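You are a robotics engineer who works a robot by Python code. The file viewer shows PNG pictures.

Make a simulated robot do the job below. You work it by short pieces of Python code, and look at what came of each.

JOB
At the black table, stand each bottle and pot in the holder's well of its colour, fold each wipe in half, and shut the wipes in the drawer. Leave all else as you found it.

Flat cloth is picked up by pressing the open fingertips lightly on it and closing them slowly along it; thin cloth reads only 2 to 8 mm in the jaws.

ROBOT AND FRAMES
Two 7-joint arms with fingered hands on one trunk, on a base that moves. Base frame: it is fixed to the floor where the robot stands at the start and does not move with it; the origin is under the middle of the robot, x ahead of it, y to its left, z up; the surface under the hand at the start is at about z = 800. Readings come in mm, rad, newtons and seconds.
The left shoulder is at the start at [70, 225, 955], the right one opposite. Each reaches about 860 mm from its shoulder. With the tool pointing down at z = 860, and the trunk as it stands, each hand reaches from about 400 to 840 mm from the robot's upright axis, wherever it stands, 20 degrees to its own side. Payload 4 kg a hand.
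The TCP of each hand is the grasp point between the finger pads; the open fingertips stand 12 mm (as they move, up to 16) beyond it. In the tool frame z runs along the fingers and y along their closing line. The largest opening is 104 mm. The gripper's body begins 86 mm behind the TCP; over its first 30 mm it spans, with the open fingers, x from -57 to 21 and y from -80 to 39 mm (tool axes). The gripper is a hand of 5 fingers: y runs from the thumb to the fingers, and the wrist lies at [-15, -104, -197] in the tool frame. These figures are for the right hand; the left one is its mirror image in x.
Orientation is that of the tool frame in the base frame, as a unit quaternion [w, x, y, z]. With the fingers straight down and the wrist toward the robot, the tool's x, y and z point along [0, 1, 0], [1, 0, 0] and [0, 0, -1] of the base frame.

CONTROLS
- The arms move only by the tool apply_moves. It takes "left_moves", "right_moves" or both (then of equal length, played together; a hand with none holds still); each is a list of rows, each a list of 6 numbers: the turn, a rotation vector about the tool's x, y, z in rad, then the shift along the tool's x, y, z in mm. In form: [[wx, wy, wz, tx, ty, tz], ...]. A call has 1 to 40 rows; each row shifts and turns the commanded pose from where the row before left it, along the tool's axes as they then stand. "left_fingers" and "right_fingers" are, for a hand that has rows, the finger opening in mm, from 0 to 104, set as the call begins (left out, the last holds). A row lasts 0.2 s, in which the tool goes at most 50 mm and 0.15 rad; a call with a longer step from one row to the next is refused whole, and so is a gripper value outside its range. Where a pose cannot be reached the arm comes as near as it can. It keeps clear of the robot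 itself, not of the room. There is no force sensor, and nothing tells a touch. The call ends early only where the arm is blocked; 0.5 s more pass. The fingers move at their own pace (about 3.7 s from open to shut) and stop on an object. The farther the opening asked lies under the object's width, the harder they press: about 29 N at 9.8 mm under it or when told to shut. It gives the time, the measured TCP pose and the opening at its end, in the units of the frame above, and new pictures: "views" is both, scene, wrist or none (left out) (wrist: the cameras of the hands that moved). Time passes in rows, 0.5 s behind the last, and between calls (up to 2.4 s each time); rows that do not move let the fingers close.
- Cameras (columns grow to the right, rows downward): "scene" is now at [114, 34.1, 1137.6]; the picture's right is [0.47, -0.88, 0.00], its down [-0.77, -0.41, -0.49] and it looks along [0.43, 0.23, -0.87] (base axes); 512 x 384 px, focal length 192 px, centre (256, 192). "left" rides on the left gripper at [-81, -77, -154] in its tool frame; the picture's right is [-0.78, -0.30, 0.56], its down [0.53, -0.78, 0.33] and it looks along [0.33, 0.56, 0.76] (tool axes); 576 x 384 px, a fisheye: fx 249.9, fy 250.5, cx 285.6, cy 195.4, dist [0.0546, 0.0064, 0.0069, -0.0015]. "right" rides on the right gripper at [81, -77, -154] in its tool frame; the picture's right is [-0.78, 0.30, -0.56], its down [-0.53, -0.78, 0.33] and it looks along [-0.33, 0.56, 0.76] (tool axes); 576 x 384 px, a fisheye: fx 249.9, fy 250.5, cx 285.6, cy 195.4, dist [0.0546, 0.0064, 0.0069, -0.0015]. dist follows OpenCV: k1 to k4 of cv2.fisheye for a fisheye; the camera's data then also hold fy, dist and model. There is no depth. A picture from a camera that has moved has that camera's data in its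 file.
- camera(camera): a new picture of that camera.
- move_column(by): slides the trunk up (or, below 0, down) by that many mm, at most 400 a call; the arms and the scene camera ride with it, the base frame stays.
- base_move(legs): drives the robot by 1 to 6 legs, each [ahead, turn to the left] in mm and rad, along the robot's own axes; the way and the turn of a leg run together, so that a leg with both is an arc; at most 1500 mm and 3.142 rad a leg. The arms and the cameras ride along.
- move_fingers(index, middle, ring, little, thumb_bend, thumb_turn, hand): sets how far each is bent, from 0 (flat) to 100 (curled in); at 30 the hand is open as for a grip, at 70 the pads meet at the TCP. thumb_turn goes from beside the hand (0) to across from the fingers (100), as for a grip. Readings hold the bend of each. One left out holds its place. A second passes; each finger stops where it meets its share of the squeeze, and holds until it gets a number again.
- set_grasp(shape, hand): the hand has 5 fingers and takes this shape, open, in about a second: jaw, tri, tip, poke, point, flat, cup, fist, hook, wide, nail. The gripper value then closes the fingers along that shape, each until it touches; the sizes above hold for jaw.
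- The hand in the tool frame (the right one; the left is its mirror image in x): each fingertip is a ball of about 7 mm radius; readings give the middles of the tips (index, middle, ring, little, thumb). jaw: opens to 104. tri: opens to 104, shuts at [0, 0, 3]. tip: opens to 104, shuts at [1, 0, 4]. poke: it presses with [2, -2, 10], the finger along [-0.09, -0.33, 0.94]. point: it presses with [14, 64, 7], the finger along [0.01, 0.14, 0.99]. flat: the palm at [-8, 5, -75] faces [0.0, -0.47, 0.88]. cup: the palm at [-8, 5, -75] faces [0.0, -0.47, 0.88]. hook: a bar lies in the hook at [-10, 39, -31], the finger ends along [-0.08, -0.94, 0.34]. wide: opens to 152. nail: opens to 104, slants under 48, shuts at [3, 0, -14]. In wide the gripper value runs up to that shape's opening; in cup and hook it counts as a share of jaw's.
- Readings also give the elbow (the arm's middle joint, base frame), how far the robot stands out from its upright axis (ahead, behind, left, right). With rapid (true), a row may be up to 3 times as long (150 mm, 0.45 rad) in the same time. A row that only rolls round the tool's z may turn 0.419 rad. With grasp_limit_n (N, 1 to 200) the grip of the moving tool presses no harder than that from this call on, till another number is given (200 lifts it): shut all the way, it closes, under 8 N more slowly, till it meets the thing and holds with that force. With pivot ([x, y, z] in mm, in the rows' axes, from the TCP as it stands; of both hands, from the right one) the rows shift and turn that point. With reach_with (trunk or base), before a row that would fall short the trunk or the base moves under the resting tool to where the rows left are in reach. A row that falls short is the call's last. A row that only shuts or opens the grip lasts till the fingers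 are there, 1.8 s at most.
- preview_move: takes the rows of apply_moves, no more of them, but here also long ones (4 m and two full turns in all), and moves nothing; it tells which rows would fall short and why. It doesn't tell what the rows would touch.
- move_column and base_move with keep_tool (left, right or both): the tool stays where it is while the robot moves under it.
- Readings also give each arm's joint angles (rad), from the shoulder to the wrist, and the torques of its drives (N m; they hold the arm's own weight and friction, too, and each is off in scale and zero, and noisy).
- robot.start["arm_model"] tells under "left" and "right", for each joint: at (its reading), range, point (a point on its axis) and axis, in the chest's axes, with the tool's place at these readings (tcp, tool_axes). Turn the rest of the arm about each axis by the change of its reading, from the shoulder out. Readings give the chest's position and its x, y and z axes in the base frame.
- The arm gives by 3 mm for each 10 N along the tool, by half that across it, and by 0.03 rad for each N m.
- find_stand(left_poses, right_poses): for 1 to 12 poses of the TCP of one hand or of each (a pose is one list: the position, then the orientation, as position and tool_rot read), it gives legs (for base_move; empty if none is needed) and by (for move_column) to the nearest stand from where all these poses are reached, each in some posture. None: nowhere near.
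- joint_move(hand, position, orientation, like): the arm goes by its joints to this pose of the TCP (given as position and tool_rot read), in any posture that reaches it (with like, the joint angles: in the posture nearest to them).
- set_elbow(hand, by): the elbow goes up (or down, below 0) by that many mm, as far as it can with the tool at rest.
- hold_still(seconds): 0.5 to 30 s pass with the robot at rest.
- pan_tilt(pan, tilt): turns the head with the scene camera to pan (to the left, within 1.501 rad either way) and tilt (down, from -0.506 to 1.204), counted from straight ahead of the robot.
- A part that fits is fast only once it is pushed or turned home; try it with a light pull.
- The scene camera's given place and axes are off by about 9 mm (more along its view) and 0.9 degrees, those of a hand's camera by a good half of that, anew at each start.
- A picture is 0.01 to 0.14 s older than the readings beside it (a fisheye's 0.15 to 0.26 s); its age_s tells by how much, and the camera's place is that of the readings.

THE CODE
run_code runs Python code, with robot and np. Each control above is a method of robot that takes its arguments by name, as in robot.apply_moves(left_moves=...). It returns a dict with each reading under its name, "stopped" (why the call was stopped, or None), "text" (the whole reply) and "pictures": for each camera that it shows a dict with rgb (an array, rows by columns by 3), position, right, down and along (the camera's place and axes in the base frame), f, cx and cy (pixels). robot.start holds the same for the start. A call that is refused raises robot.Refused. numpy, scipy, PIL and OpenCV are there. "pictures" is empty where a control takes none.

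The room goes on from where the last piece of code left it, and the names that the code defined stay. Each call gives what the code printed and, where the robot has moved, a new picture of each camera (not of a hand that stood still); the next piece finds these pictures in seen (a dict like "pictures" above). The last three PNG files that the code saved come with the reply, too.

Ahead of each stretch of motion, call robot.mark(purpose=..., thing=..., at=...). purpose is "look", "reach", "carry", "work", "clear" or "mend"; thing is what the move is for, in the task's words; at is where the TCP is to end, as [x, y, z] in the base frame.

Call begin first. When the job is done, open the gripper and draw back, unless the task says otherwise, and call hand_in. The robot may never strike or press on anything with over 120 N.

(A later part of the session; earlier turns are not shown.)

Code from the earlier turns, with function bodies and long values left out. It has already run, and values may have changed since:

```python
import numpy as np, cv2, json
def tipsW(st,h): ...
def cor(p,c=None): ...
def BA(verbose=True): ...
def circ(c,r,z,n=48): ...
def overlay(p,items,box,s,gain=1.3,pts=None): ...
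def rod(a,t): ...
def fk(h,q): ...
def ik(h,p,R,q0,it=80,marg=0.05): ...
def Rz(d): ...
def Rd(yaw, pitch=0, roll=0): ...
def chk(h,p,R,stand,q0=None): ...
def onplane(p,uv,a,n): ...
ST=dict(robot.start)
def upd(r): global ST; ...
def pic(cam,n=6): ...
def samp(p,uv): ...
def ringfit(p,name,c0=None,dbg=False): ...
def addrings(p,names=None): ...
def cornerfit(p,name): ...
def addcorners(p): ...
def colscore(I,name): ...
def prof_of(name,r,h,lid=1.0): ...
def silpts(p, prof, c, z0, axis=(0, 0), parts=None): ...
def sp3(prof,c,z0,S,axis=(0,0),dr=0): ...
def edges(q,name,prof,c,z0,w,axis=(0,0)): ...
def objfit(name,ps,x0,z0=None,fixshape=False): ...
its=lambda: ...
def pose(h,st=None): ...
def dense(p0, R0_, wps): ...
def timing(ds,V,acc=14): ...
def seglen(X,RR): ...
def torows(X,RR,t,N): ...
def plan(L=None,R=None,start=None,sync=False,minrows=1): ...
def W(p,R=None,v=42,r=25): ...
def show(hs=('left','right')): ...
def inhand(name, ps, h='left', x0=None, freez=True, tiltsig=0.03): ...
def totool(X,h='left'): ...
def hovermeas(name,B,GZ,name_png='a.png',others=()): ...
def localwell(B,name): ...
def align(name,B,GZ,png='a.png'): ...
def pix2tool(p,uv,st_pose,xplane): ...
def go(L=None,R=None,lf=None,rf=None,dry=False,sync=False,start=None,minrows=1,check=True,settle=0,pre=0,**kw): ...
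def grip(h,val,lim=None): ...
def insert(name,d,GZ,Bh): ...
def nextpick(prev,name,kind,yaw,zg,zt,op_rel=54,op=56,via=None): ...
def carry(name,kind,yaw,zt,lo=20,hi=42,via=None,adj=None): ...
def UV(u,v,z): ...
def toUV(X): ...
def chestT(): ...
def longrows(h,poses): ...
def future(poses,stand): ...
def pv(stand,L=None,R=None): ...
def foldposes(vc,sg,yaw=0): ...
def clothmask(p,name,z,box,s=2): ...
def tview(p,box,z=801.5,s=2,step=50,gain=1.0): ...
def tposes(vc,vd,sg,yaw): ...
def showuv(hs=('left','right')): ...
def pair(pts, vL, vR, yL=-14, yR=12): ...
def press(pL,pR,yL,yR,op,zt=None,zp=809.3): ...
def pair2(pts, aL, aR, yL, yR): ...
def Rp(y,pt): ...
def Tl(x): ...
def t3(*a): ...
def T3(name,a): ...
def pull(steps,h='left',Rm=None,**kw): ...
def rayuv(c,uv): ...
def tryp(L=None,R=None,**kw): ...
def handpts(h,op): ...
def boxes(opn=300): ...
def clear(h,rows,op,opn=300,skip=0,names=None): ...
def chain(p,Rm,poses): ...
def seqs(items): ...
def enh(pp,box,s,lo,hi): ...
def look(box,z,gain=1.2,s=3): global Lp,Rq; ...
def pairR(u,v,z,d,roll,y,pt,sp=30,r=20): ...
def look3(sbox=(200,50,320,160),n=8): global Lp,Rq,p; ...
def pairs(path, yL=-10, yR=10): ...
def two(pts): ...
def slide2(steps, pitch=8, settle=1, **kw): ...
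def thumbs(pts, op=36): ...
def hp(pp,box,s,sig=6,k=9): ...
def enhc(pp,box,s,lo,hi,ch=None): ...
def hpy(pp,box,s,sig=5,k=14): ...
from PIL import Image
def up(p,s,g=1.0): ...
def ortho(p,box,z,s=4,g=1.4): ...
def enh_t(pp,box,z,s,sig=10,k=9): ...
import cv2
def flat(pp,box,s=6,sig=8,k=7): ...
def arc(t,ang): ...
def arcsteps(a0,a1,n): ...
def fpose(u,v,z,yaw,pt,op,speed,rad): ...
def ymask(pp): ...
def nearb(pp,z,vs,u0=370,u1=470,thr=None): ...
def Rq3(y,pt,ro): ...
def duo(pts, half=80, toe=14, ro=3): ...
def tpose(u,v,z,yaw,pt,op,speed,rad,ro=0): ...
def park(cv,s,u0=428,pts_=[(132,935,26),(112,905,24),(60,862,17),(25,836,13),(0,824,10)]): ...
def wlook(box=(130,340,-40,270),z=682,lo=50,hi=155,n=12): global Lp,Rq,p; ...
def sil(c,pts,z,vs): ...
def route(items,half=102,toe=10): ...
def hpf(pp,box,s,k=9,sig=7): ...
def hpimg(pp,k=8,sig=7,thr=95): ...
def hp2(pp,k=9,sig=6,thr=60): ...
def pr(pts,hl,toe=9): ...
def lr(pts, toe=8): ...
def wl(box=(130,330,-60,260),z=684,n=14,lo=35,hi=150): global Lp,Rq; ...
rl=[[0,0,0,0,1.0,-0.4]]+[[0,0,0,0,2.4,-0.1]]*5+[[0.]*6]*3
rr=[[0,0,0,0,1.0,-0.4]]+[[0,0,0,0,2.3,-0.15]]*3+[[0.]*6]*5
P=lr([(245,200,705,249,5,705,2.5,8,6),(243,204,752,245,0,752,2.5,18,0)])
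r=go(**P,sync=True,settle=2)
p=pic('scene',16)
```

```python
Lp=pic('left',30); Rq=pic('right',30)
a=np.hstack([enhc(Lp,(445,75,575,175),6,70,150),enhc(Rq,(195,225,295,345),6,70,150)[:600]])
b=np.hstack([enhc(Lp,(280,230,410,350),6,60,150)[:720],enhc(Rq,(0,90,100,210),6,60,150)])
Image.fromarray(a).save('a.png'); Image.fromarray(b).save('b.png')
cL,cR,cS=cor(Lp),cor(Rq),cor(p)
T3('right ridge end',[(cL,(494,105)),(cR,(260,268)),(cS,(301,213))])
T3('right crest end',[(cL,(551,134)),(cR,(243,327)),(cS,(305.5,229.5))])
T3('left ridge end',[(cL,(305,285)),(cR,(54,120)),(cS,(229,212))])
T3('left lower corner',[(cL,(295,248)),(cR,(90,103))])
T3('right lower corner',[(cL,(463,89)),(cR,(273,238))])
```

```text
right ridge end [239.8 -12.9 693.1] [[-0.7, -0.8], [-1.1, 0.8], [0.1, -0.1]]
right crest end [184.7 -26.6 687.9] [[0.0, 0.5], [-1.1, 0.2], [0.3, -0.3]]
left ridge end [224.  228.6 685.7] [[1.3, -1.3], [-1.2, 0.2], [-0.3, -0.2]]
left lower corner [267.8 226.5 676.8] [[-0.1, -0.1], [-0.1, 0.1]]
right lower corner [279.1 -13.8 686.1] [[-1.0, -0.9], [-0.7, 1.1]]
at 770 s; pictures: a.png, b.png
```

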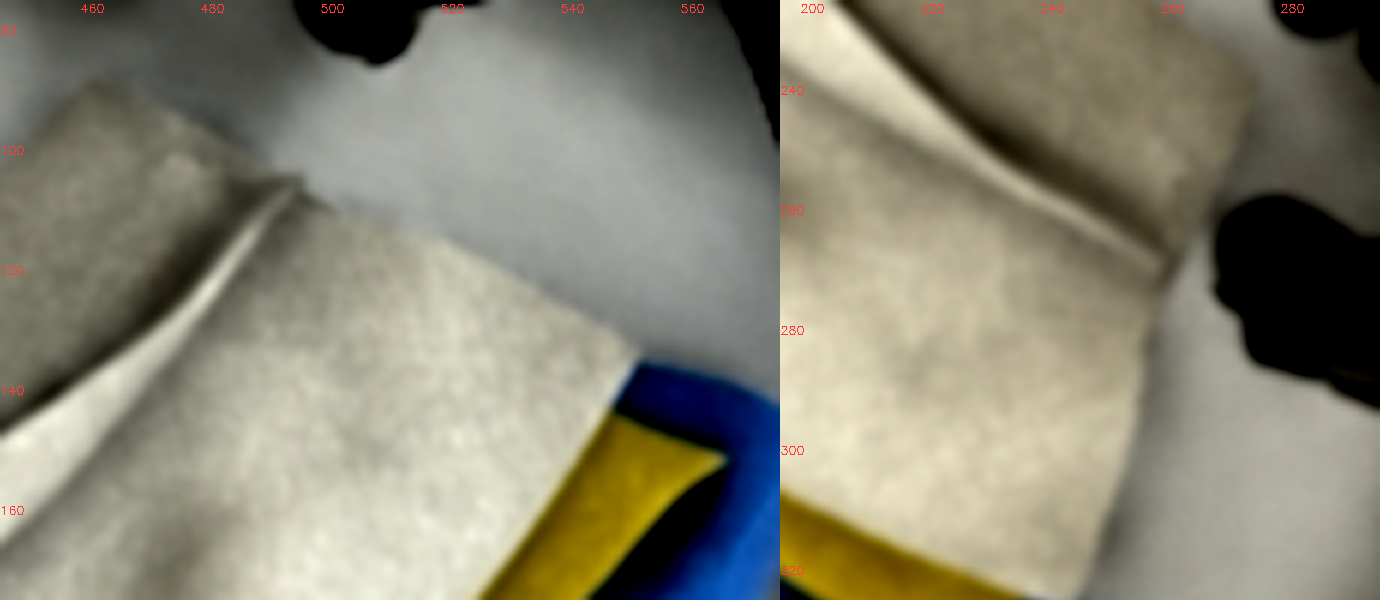

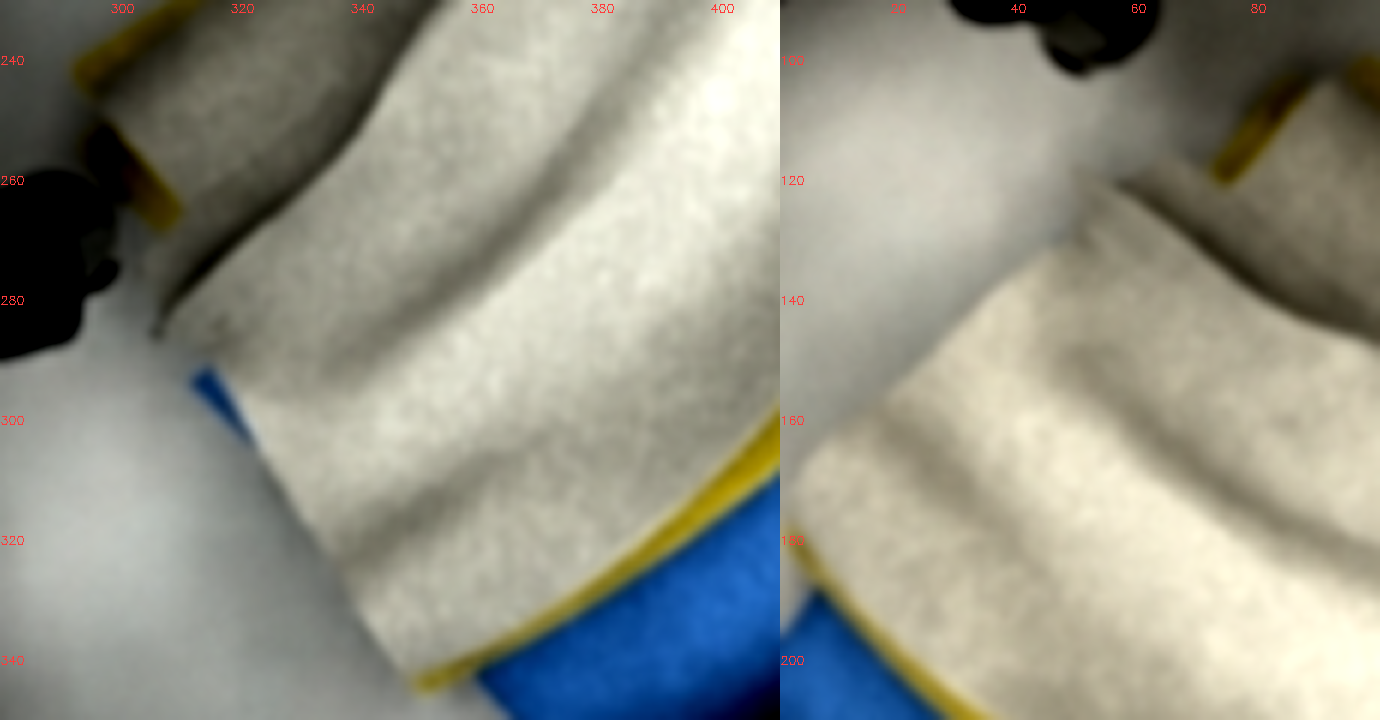

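```python
robot.mark(purpose='mend',thing='white wipe',at=UV(221.5,203,687).tolist())
P=lr([(222,203,704,234.5,7.5,704,0.3,20,6),(221.5,203,686.8,234.5,7.5,686.8,0.3,6,0)])
pl=plan(P['L'],P['R'],None,True,1)
for h in ('left','right'): print(h,clear(h,pl[h][0],22))
r=go(**P,sync=True,lf=22,rf=22,settle=1); showuv()
for h in ('left','right'): print(h,np.array([toUV(x) for x in tipsW(ST,h)]).round(1).tolist())
wl()
```

```text
left {'floor': (1.9, 6, [-6.0, 19.0, 4.0])}
right {'floor': (1.9, 6, [6.0, 19.0, 4.0])}
left [193.3 229.4 688.9] yaw/pitch/roll [-0.6  0.5  0. ] open 22.7 elbow [3.0, 540.0, 934.0] q [1.08, 0.77, -1.65, 2.19, 0.38, -1.33, 1.46]
right [232.2  38.8 689.1] yaw/pitch/roll [15.8  0.6 -0.1] open 23.2 elbow [178.0, -262.0, 1052.0] q [1.61, 0.53, -2.23, 2.13, -2.66, 1.13, -1.24]
t 771.8 base [-229.5, 71.3, 0.132] chest z 1054.5
left uv [221.6 202.2 688.9] ypr [-8.1  0.5  0. ] open 22.7 tips z [685.2 684.7 688.7 702.3 685.5] tq [11.16, 1.3, 4.91, 2.08, -0.53, 0.14, 0.03]
right uv [235.3   8.2 689.1] ypr [ 8.3  0.6 -0.1] open 23.2 tips z [685.3 686.8 688.1 701.1 686.1] tq [12.66, -0.63, 3.24, 1.73, 0.01, -0.06, 0.16]
left [[238.9, 193.9, 685.2], [240.4, 210.8, 684.7], [244.2, 227.8, 688.7], [248.0, 240.9, 702.3], [202.2, 204.5, 685.5]]
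right [[251.5, 16.7, 685.3], [253.6, -0.5, 686.8], [257.0, -15.8, 688.1], [261.9, -31.3, 701.1], [216.5, 5.4, 686.1]]
at 772 s; pictures: scene, right, left, t3.png, lr2.png
```

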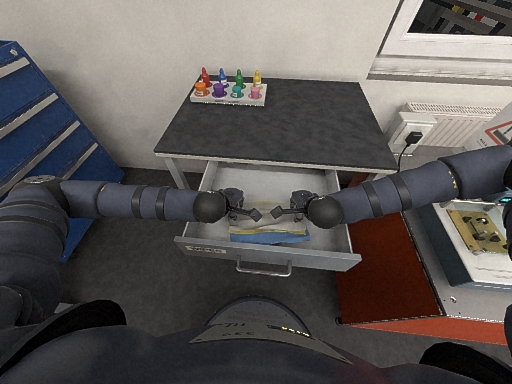

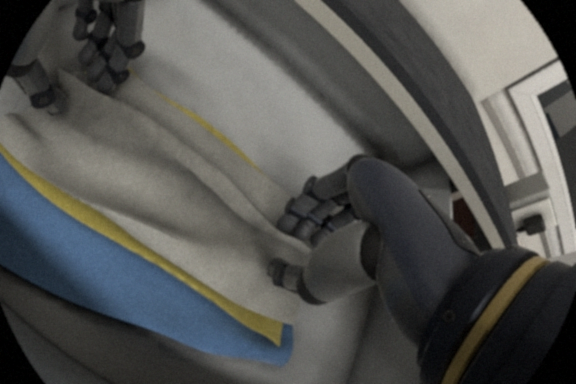

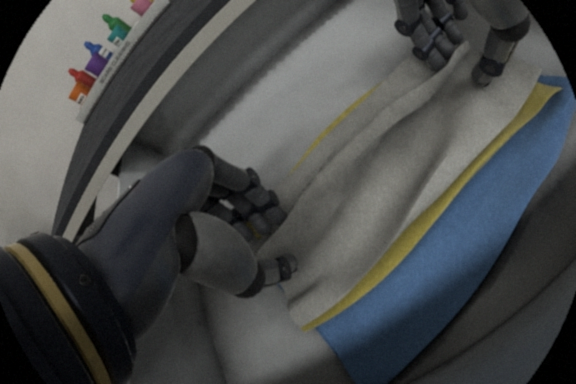

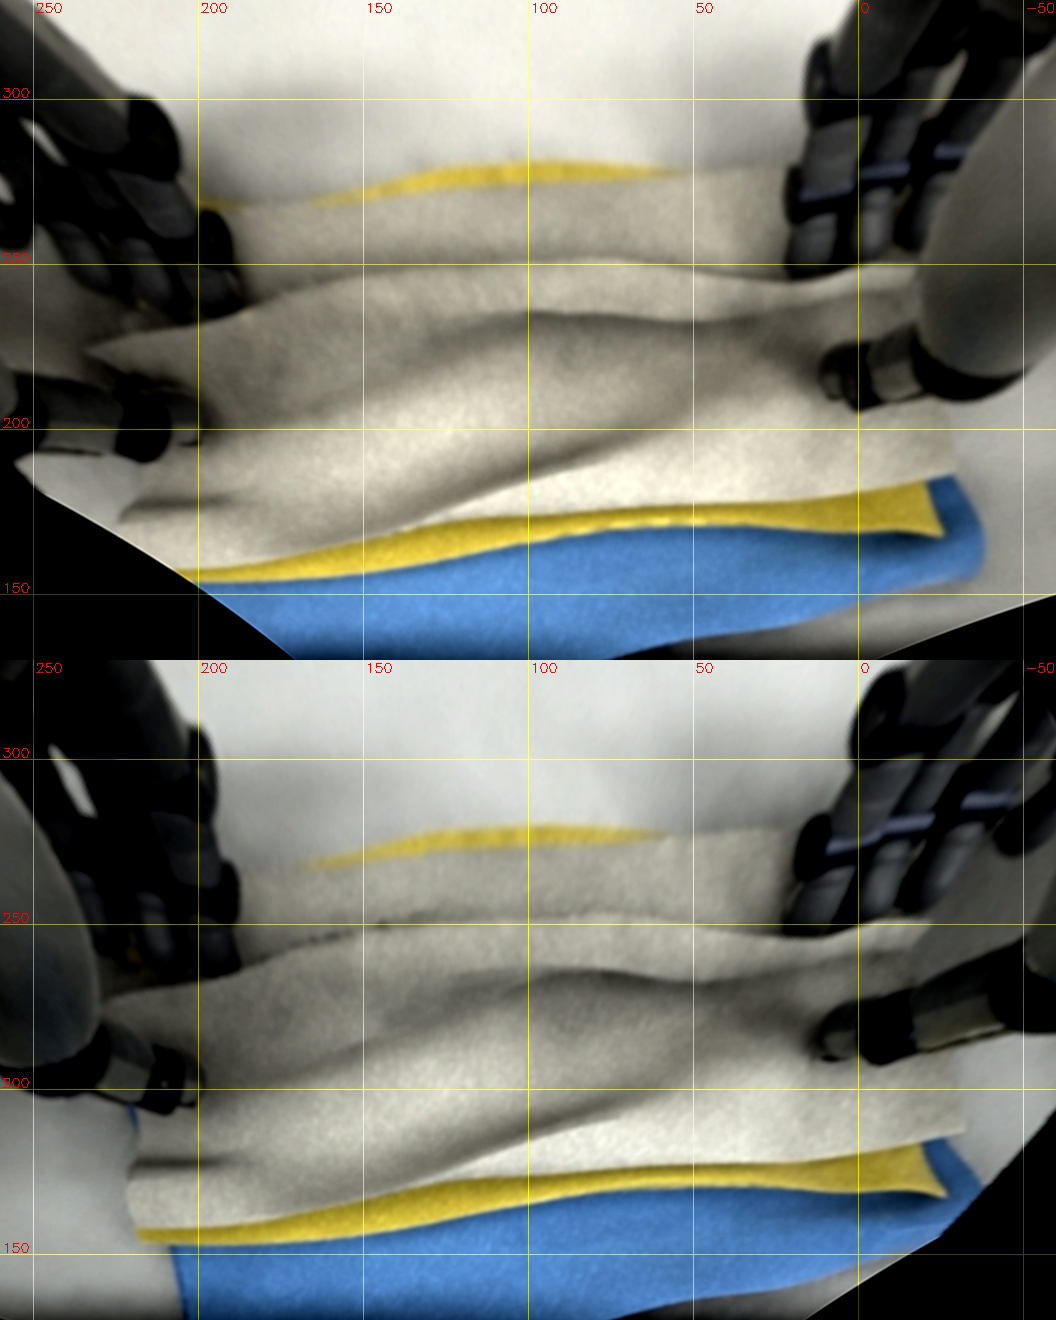

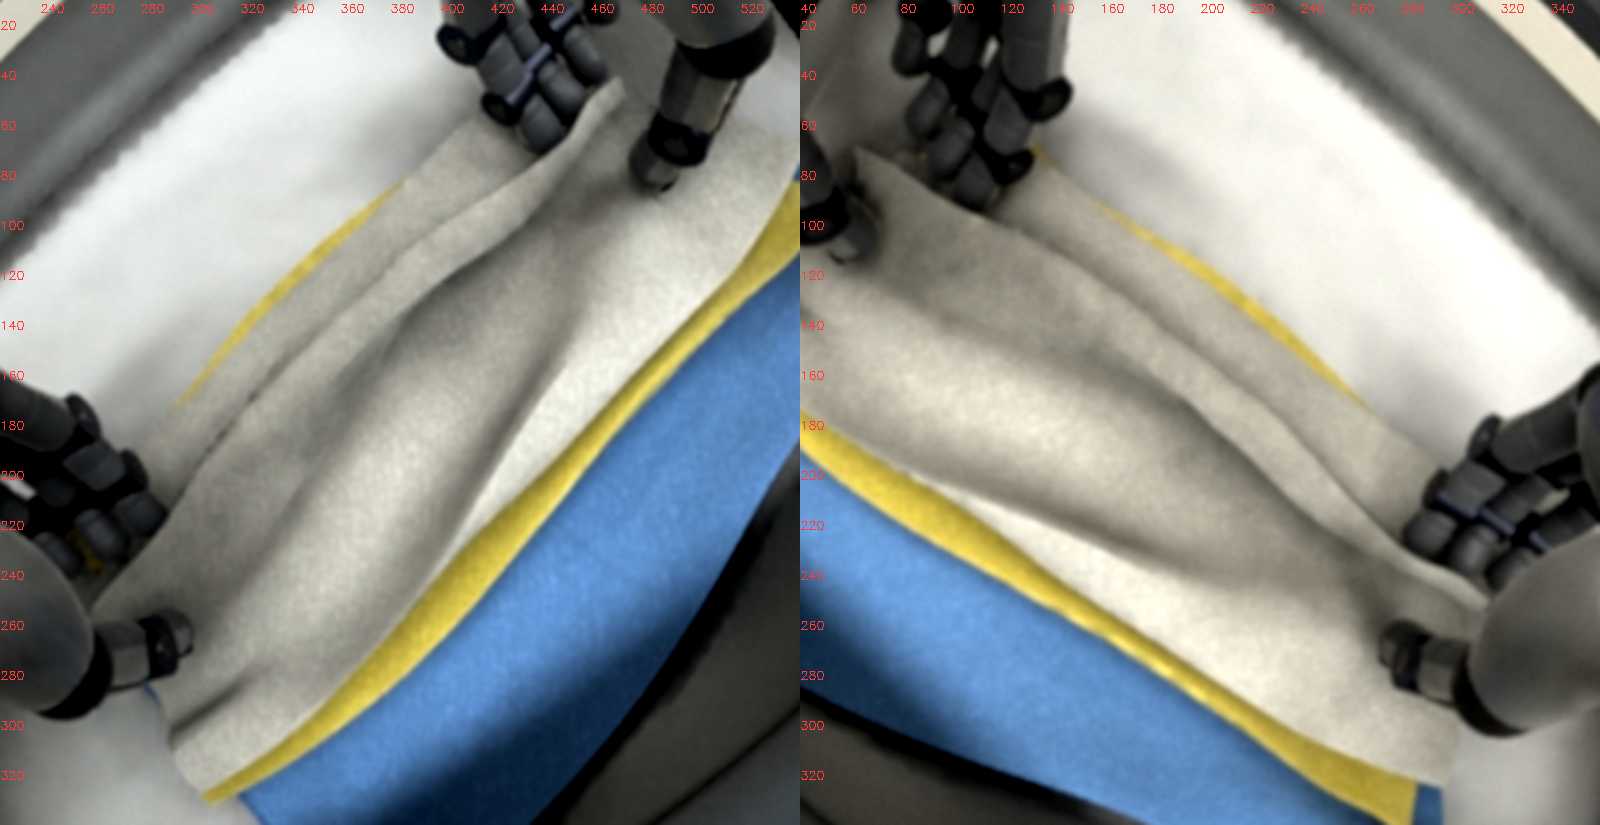

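```python
showuv()
assert abs(toUV(pose('left')[0])[0]-221.6)<2 and ST['left_opening']>15 and ST['right_opening']>15
robot.mark(purpose='work',thing='white wipe',at=UV(230,201,688).tolist())
rl=[[0,0,0,0,1.8,0]]*4+[[0.]*6]*5; rr=[[0,0,0,0,2.2,0]]*4+[[0.]*6]*5
r=upd(robot.apply_moves(left_moves=rl,right_moves=rr,left_fingers=0,right_fingers=0,grasp_limit_n=25)); print(r['stopped']); showuv()
print(ST['left_fingertips'],ST['right_fingertips'])
wl(n=10)
```

```text
left uv [221.6 202.2 688.9] ypr [-8.1  0.5  0. ] open 22.7 tips z [685.2 684.7 688.7 702.3 685.5] tq [11.16, 1.3, 4.91, 2.08, -0.53, 0.14, 0.03]
right uv [235.3   8.2 689.1] ypr [ 8.3  0.6 -0.1] open 23.2 tips z [685.3 686.8 688.1 701.1 686.1] tq [12.66, -0.63, 3.24, 1.73, 0.01, -0.06, 0.16]
None
left uv [230.  201.5 689.7] ypr [-8.1  0.8  0. ] open 0.0 tips z [684.9 684.7 689.8 702.2 686.2] tq [10.11, 1.83, 4.24, 2.43, -0.25, 0.16, 0.06]
right uv [243.8   9.3 689.1] ypr [ 8.3  0.6 -0.1] open 0.0 tips z [684.8 686.  689.6 700.7 685.5] tq [12.81, -0.28, 3.53, 1.25, -0.14, -0.15, 0.15]
[[-5.4, 3.5, 4.8], [5.3, 3.9, 5.1], [27.8, 0.0, -0.1], [42.9, 2.5, -12.5], [-0.5, -8.3, 3.4]] [[5.6, 3.2, 4.3], [-10.0, 3.5, 3.2], [-26.4, -0.5, -0.5], [-42.2, 1.0, -11.5], [0.0, -8.0, 3.5]]
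at 775 s; pictures: scene, right, left, t3.png, lr2.png
```

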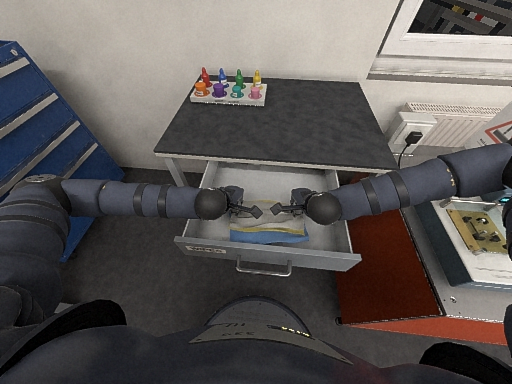

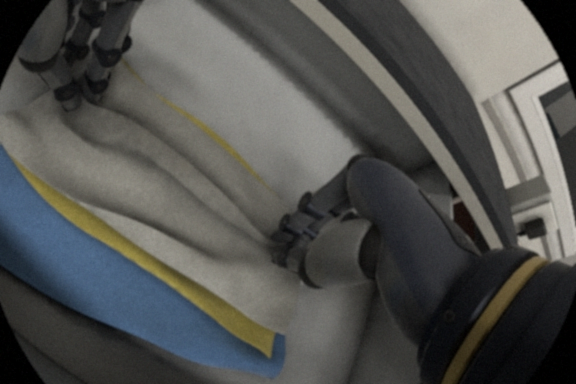

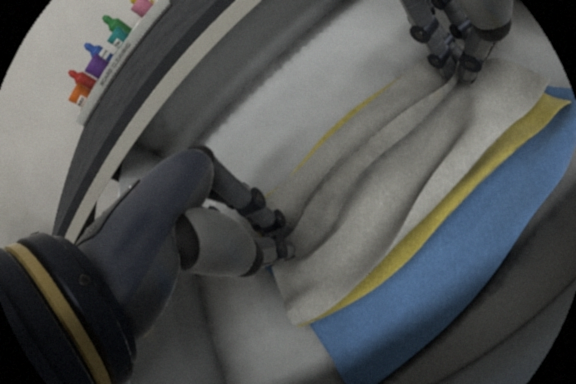

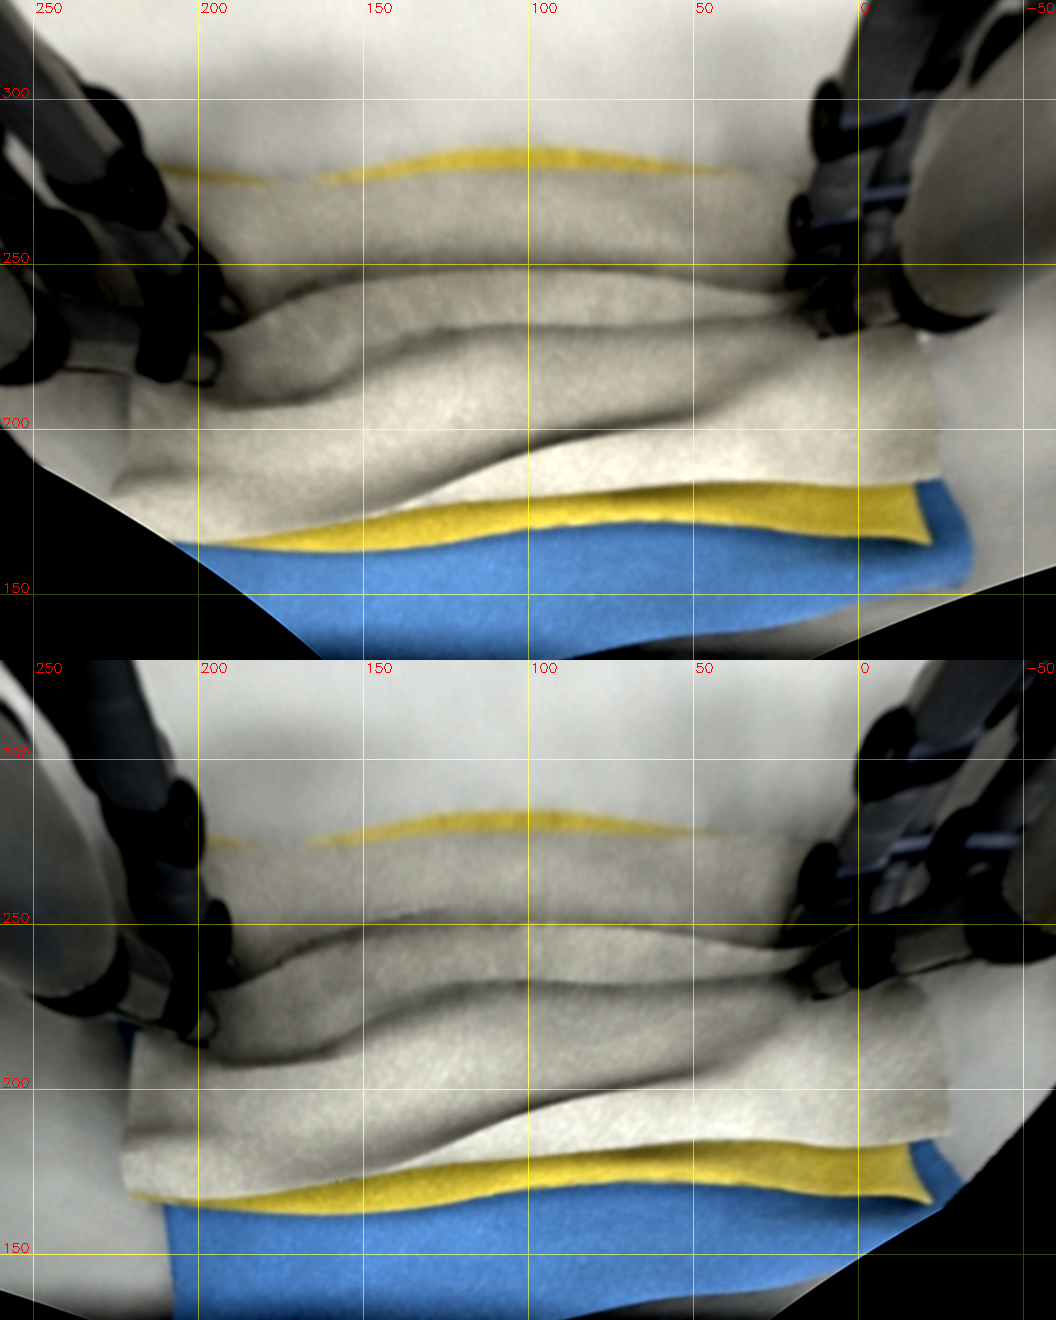

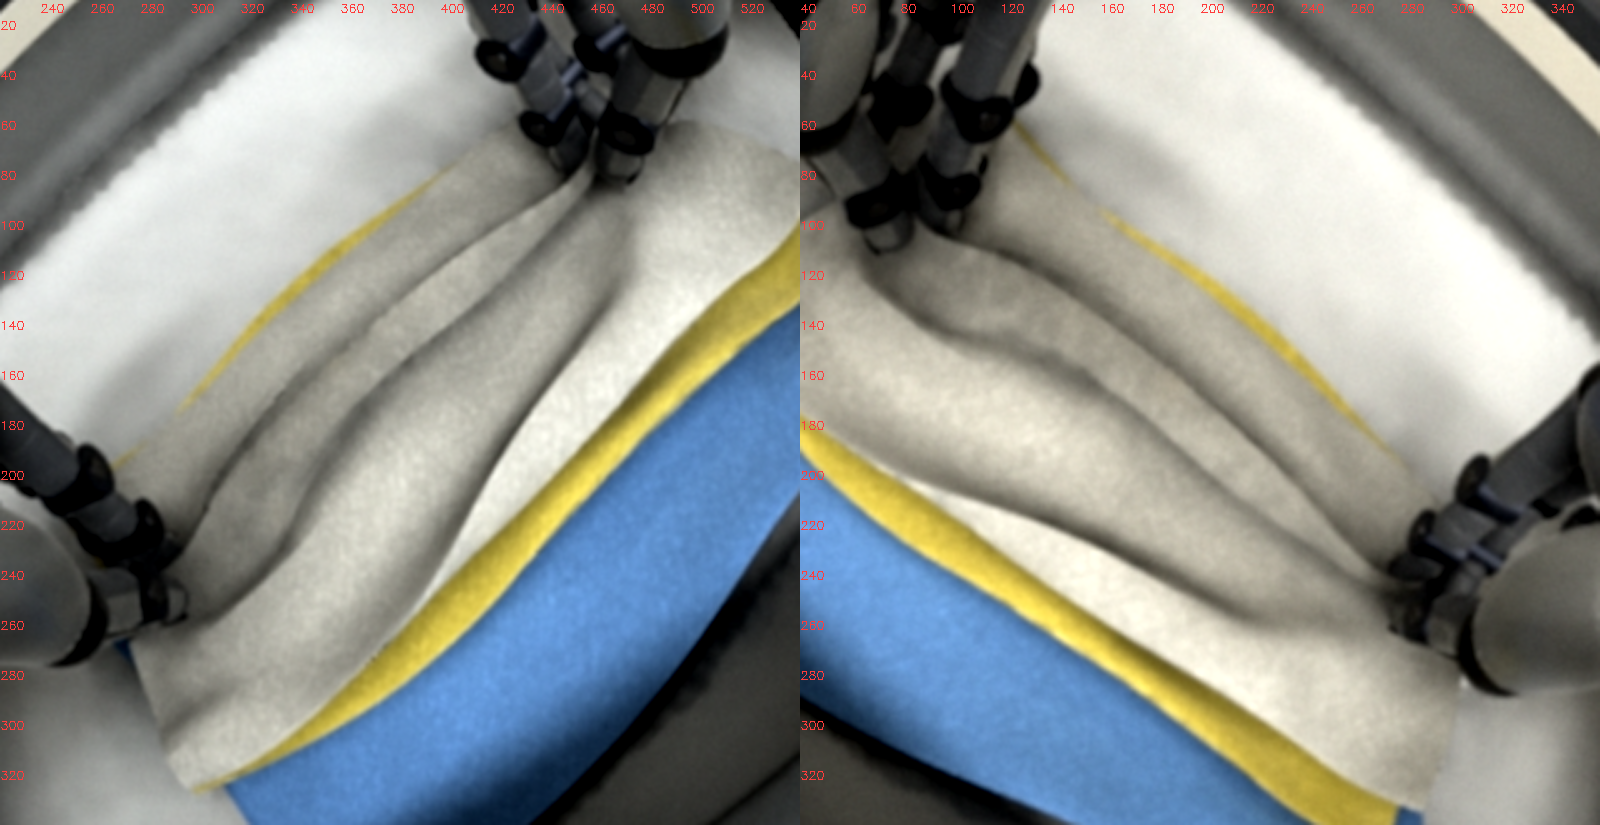

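```python
robot.mark(purpose='mend',thing='white wipe',at=UV(205,200,792).tolist())
g=2.5
P=lr([(229,201.5,715+g,243,8.5,722+g,1,10,12),(205,201,792+g,208,7,828+g,2,16,0)])
print(tryp(**P,sync=True))
r=go(**P,sync=True,settle=2); showuv()
print(ST['left_fingertips'],ST['right_fingertips'])
Lp=pic('left',10); Rq=pic('right',10); p=pic('scene',10)
Image.fromarray(np.hstack([enhc(Lp,(200,0,576,384),2.1,30,150),enhc(Rq,(0,0,376,384),2.1,30,150)])).save('lr2.png')
Image.fromarray(enhc(p,(200,160,340,260),10,50,200)).save('s.png')
```

```text
(12, 'every row is in reach')
left [177.3 226.3 791.8] yaw/pitch/roll [-0.5  1.5  0.1] open 0.0 elbow [15.0, 548.0, 977.0] q [1.25, 0.79, -1.51, 2.4, 0.62, -1.54, 1.45]
right [205.7  34.2 828.6] yaw/pitch/roll [15.4  1.2 -0.5] open 0.0 elbow [153.0, -289.0, 1147.0] q [1.94, 0.62, -2.08, 2.38, -2.27, 1.24, -1.33]
t 777.9 base [-229.5, 71.3, 0.132] chest z 1054.3
left uv [205.3 201.2 791.8] ypr [-8.   1.5  0.1] open 0.0 tips z [787.1 786.8 791.9 804.4 786.5] tq [12.19, 0.85, 5.8, 0.96, -0.84, 0.07, -0.05]
right uv [208.4   7.1 828.6] ypr [ 7.9  1.2 -0.5] open 0.0 tips z [824.3 825.2 829.3 840.5 825.1] tq [13.03, -1.35, 4.64, -0.28, -0.65, 0.24, 0.09]
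[[-5.4, 3.5, 4.8], [5.3, 3.9, 5.1], [27.8, 0.0, -0.1], [42.9, 2.5, -12.5], [-0.2, -8.7, 5.1]] [[5.6, 3.2, 4.3], [-10.1, 2.4, 3.5], [-26.4, -0.5, -0.5], [-42.2, 1.0, -11.5], [1.2, -8.0, 3.3]]
at 778 s; pictures: scene, right, left, lr2.png, s.png
```

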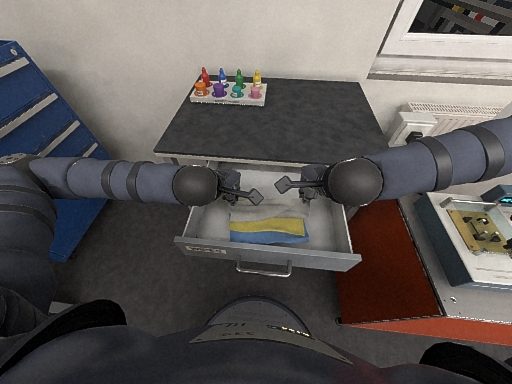

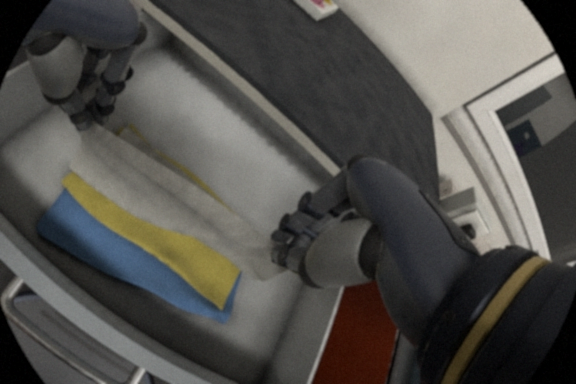

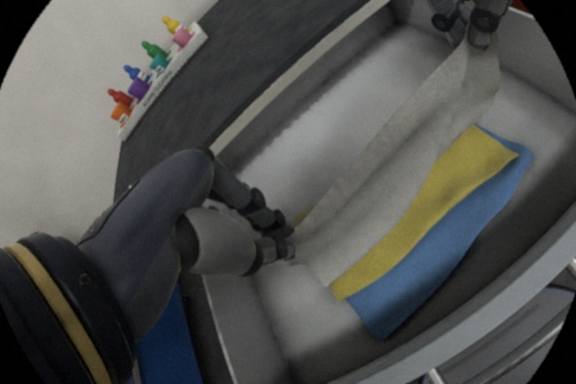

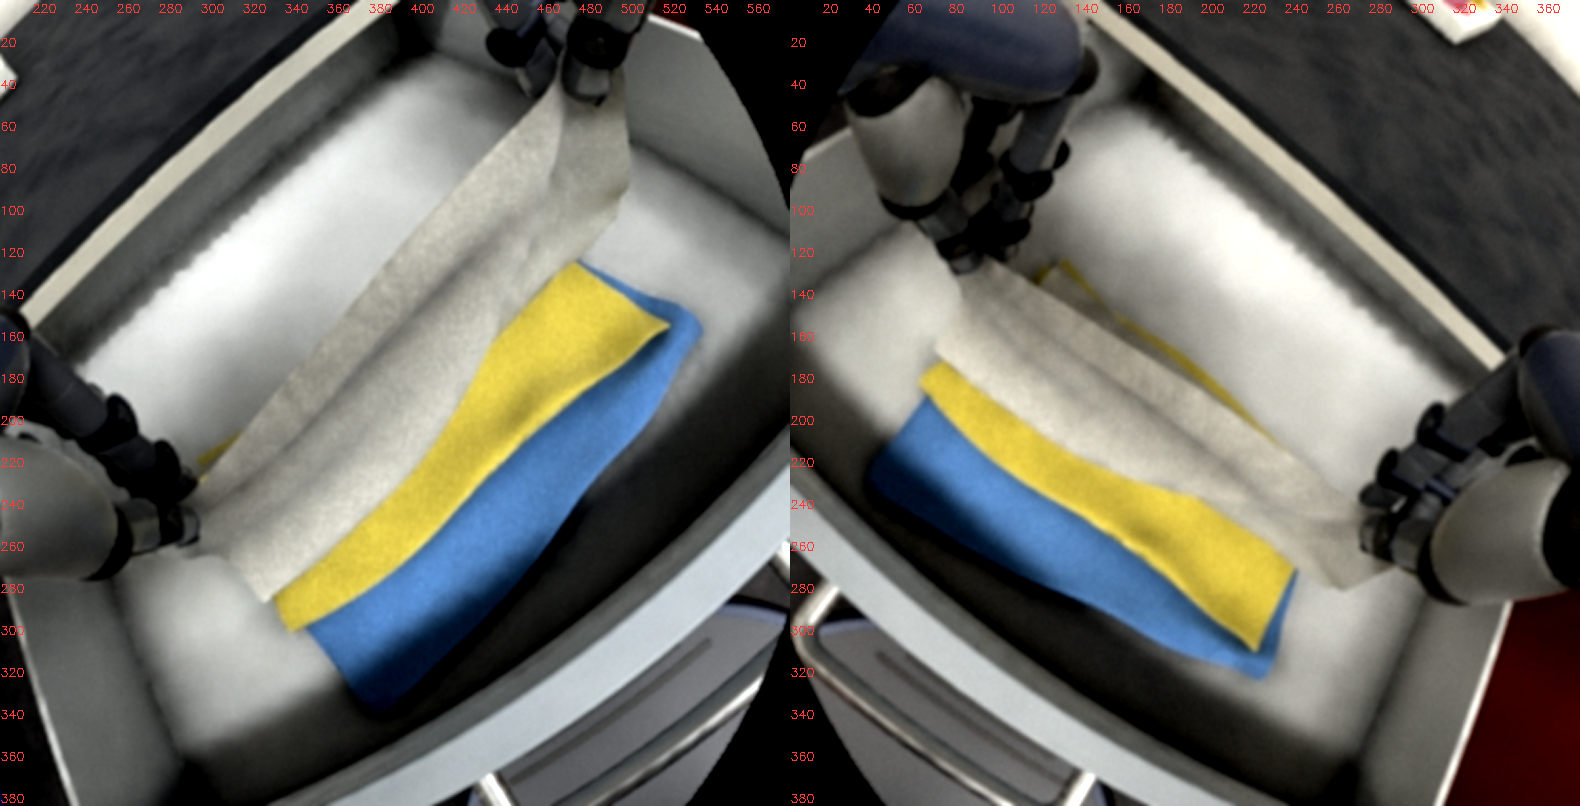

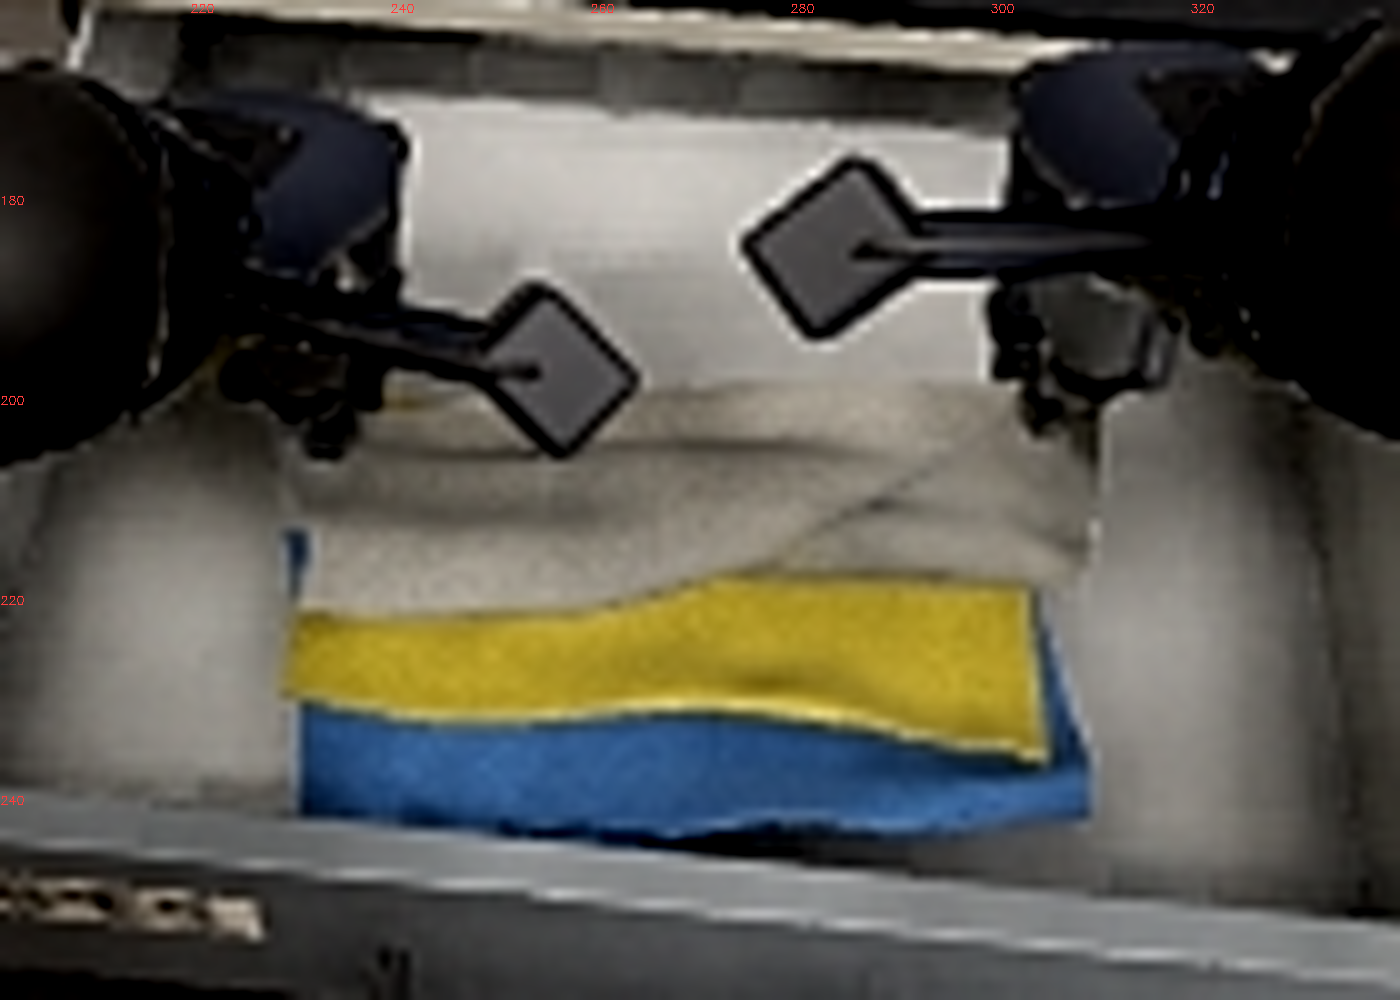

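```python
showuv()
```

```text
left uv [205.3 201.2 791.8] ypr [-8.   1.5  0.1] open 0.0 tips z [787.1 786.8 791.9 804.4 786.5] tq [12.19, 0.85, 5.8, 0.96, -0.84, 0.07, -0.05]
right uv [208.4   7.1 828.6] ypr [ 7.9  1.2 -0.5] open 0.0 tips z [824.3 825.2 829.3 840.5 825.1] tq [13.03, -1.35, 4.64, -0.28, -0.65, 0.24, 0.09]
at 778 s; pictures: none, as the robot has not moved
```

```python
wl(box=(110,340,-60,260),z=684,n=14)
S=pic('scene',8)
Image.fromarray(cv2.resize(np.clip(S['rgb'],0,255).astype(np.uint8),None,fx=2.2,fy=2.2,interpolation=cv2.INTER_CUBIC)).save('s.png')
print(toUV(S['position']),toUV(Lp['position']),toUV(Rq['position']))
```

```text
[ -88.6  104.4 1245.4] [114.4 132.3 943.7] [116.6  77.2 979.8]
at 778 s; pictures: t3.png, lr2.png, s.png
```

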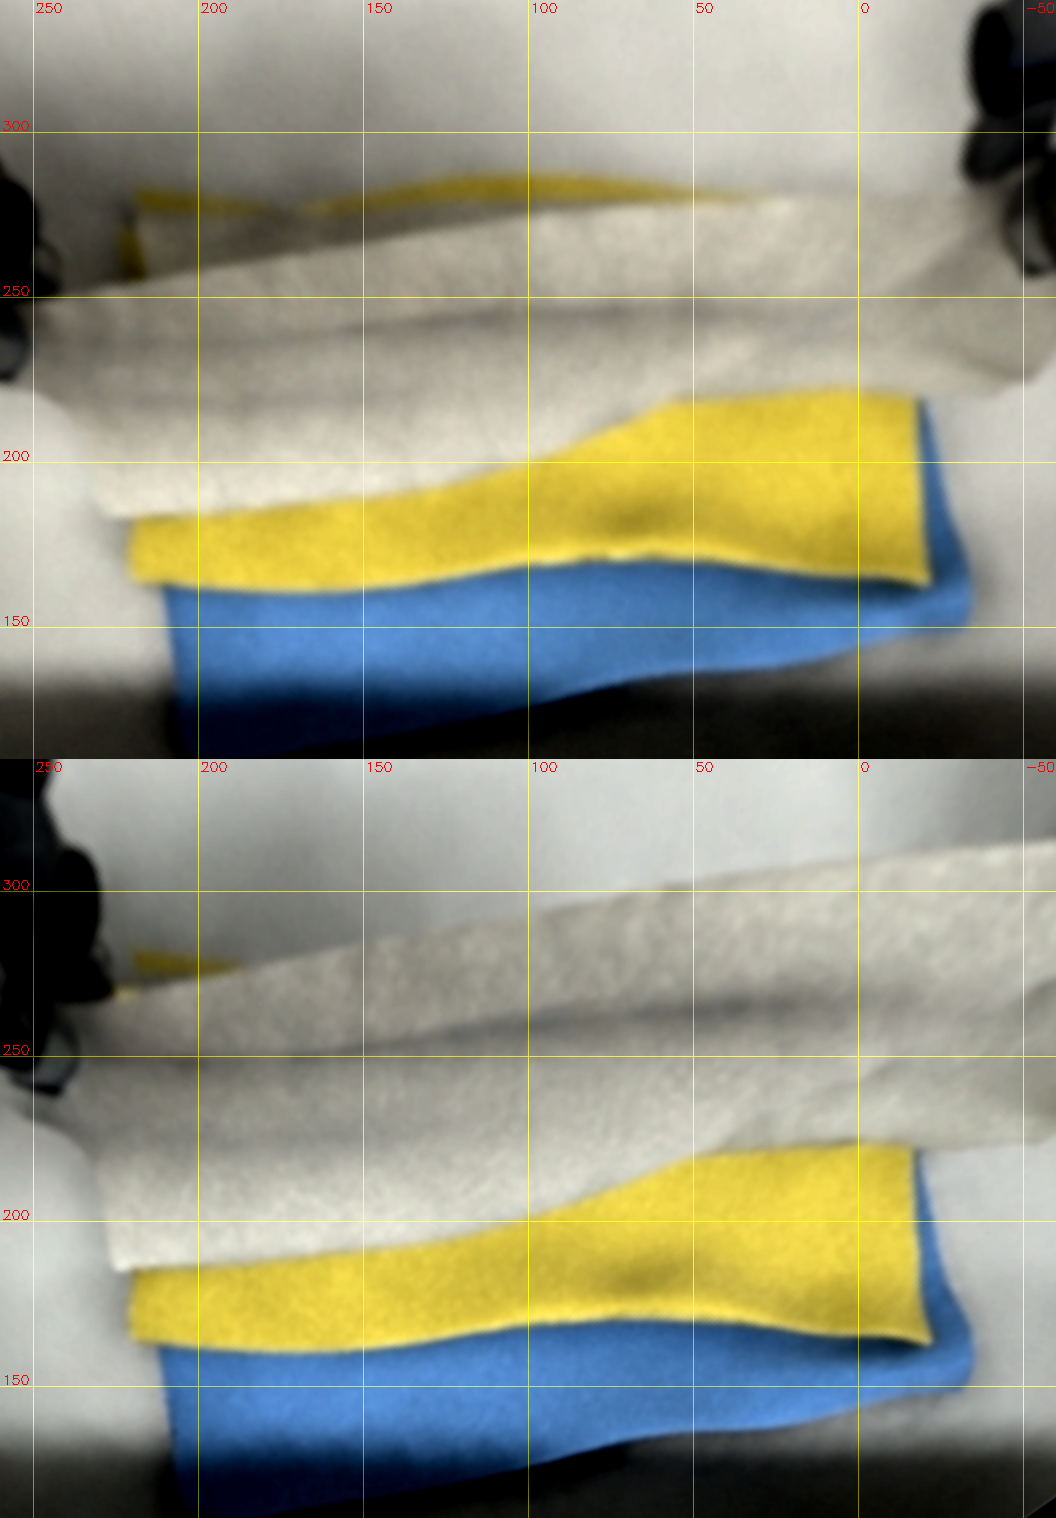

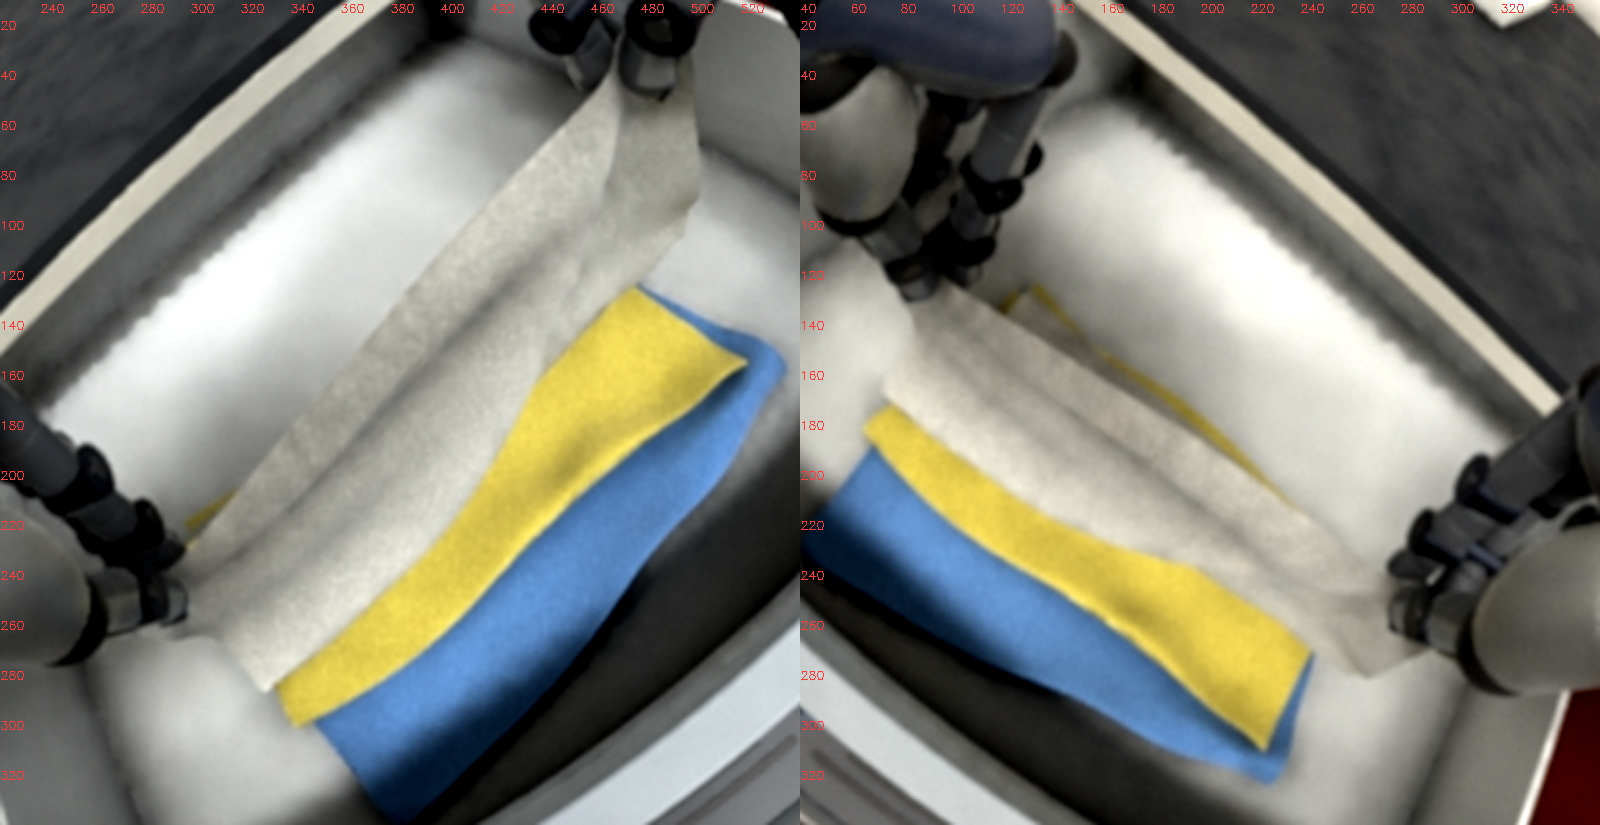

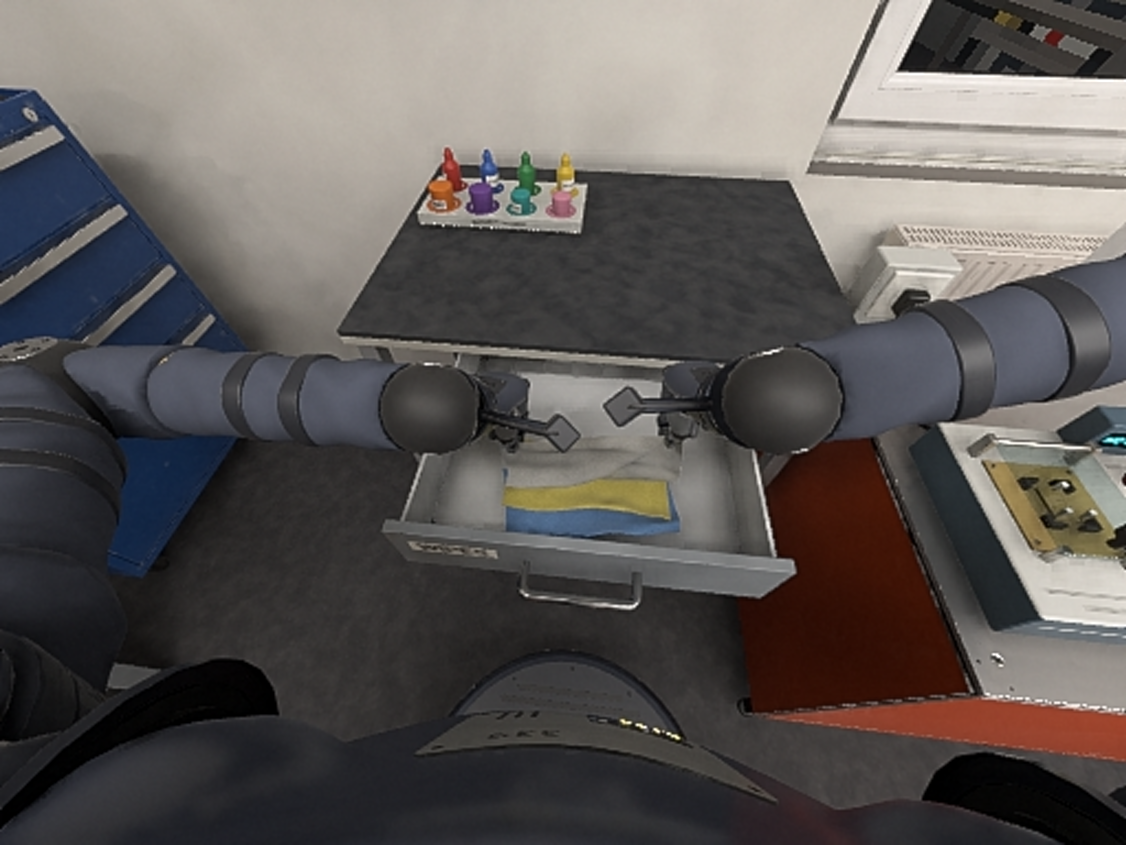

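```python
a=enhc(Lp,(400,10,540,190),6,60,170); b=enhc(Rq,(170,180,310,360),6,60,170)
Image.fromarray(np.hstack([a,b])).save('z1.png')
a=enhc(Lp,(250,180,390,320),6,50,170); b=enhc(Rq,(50,90,190,230),6,50,170)
Image.fromarray(np.hstack([a,b])).save('z2.png')
Image.fromarray(enhc(S,(210,160,330,260),10,40,200)).save('z3.png')
```

```text
at 778 s; pictures: z1.png, z2.png, z3.png
```

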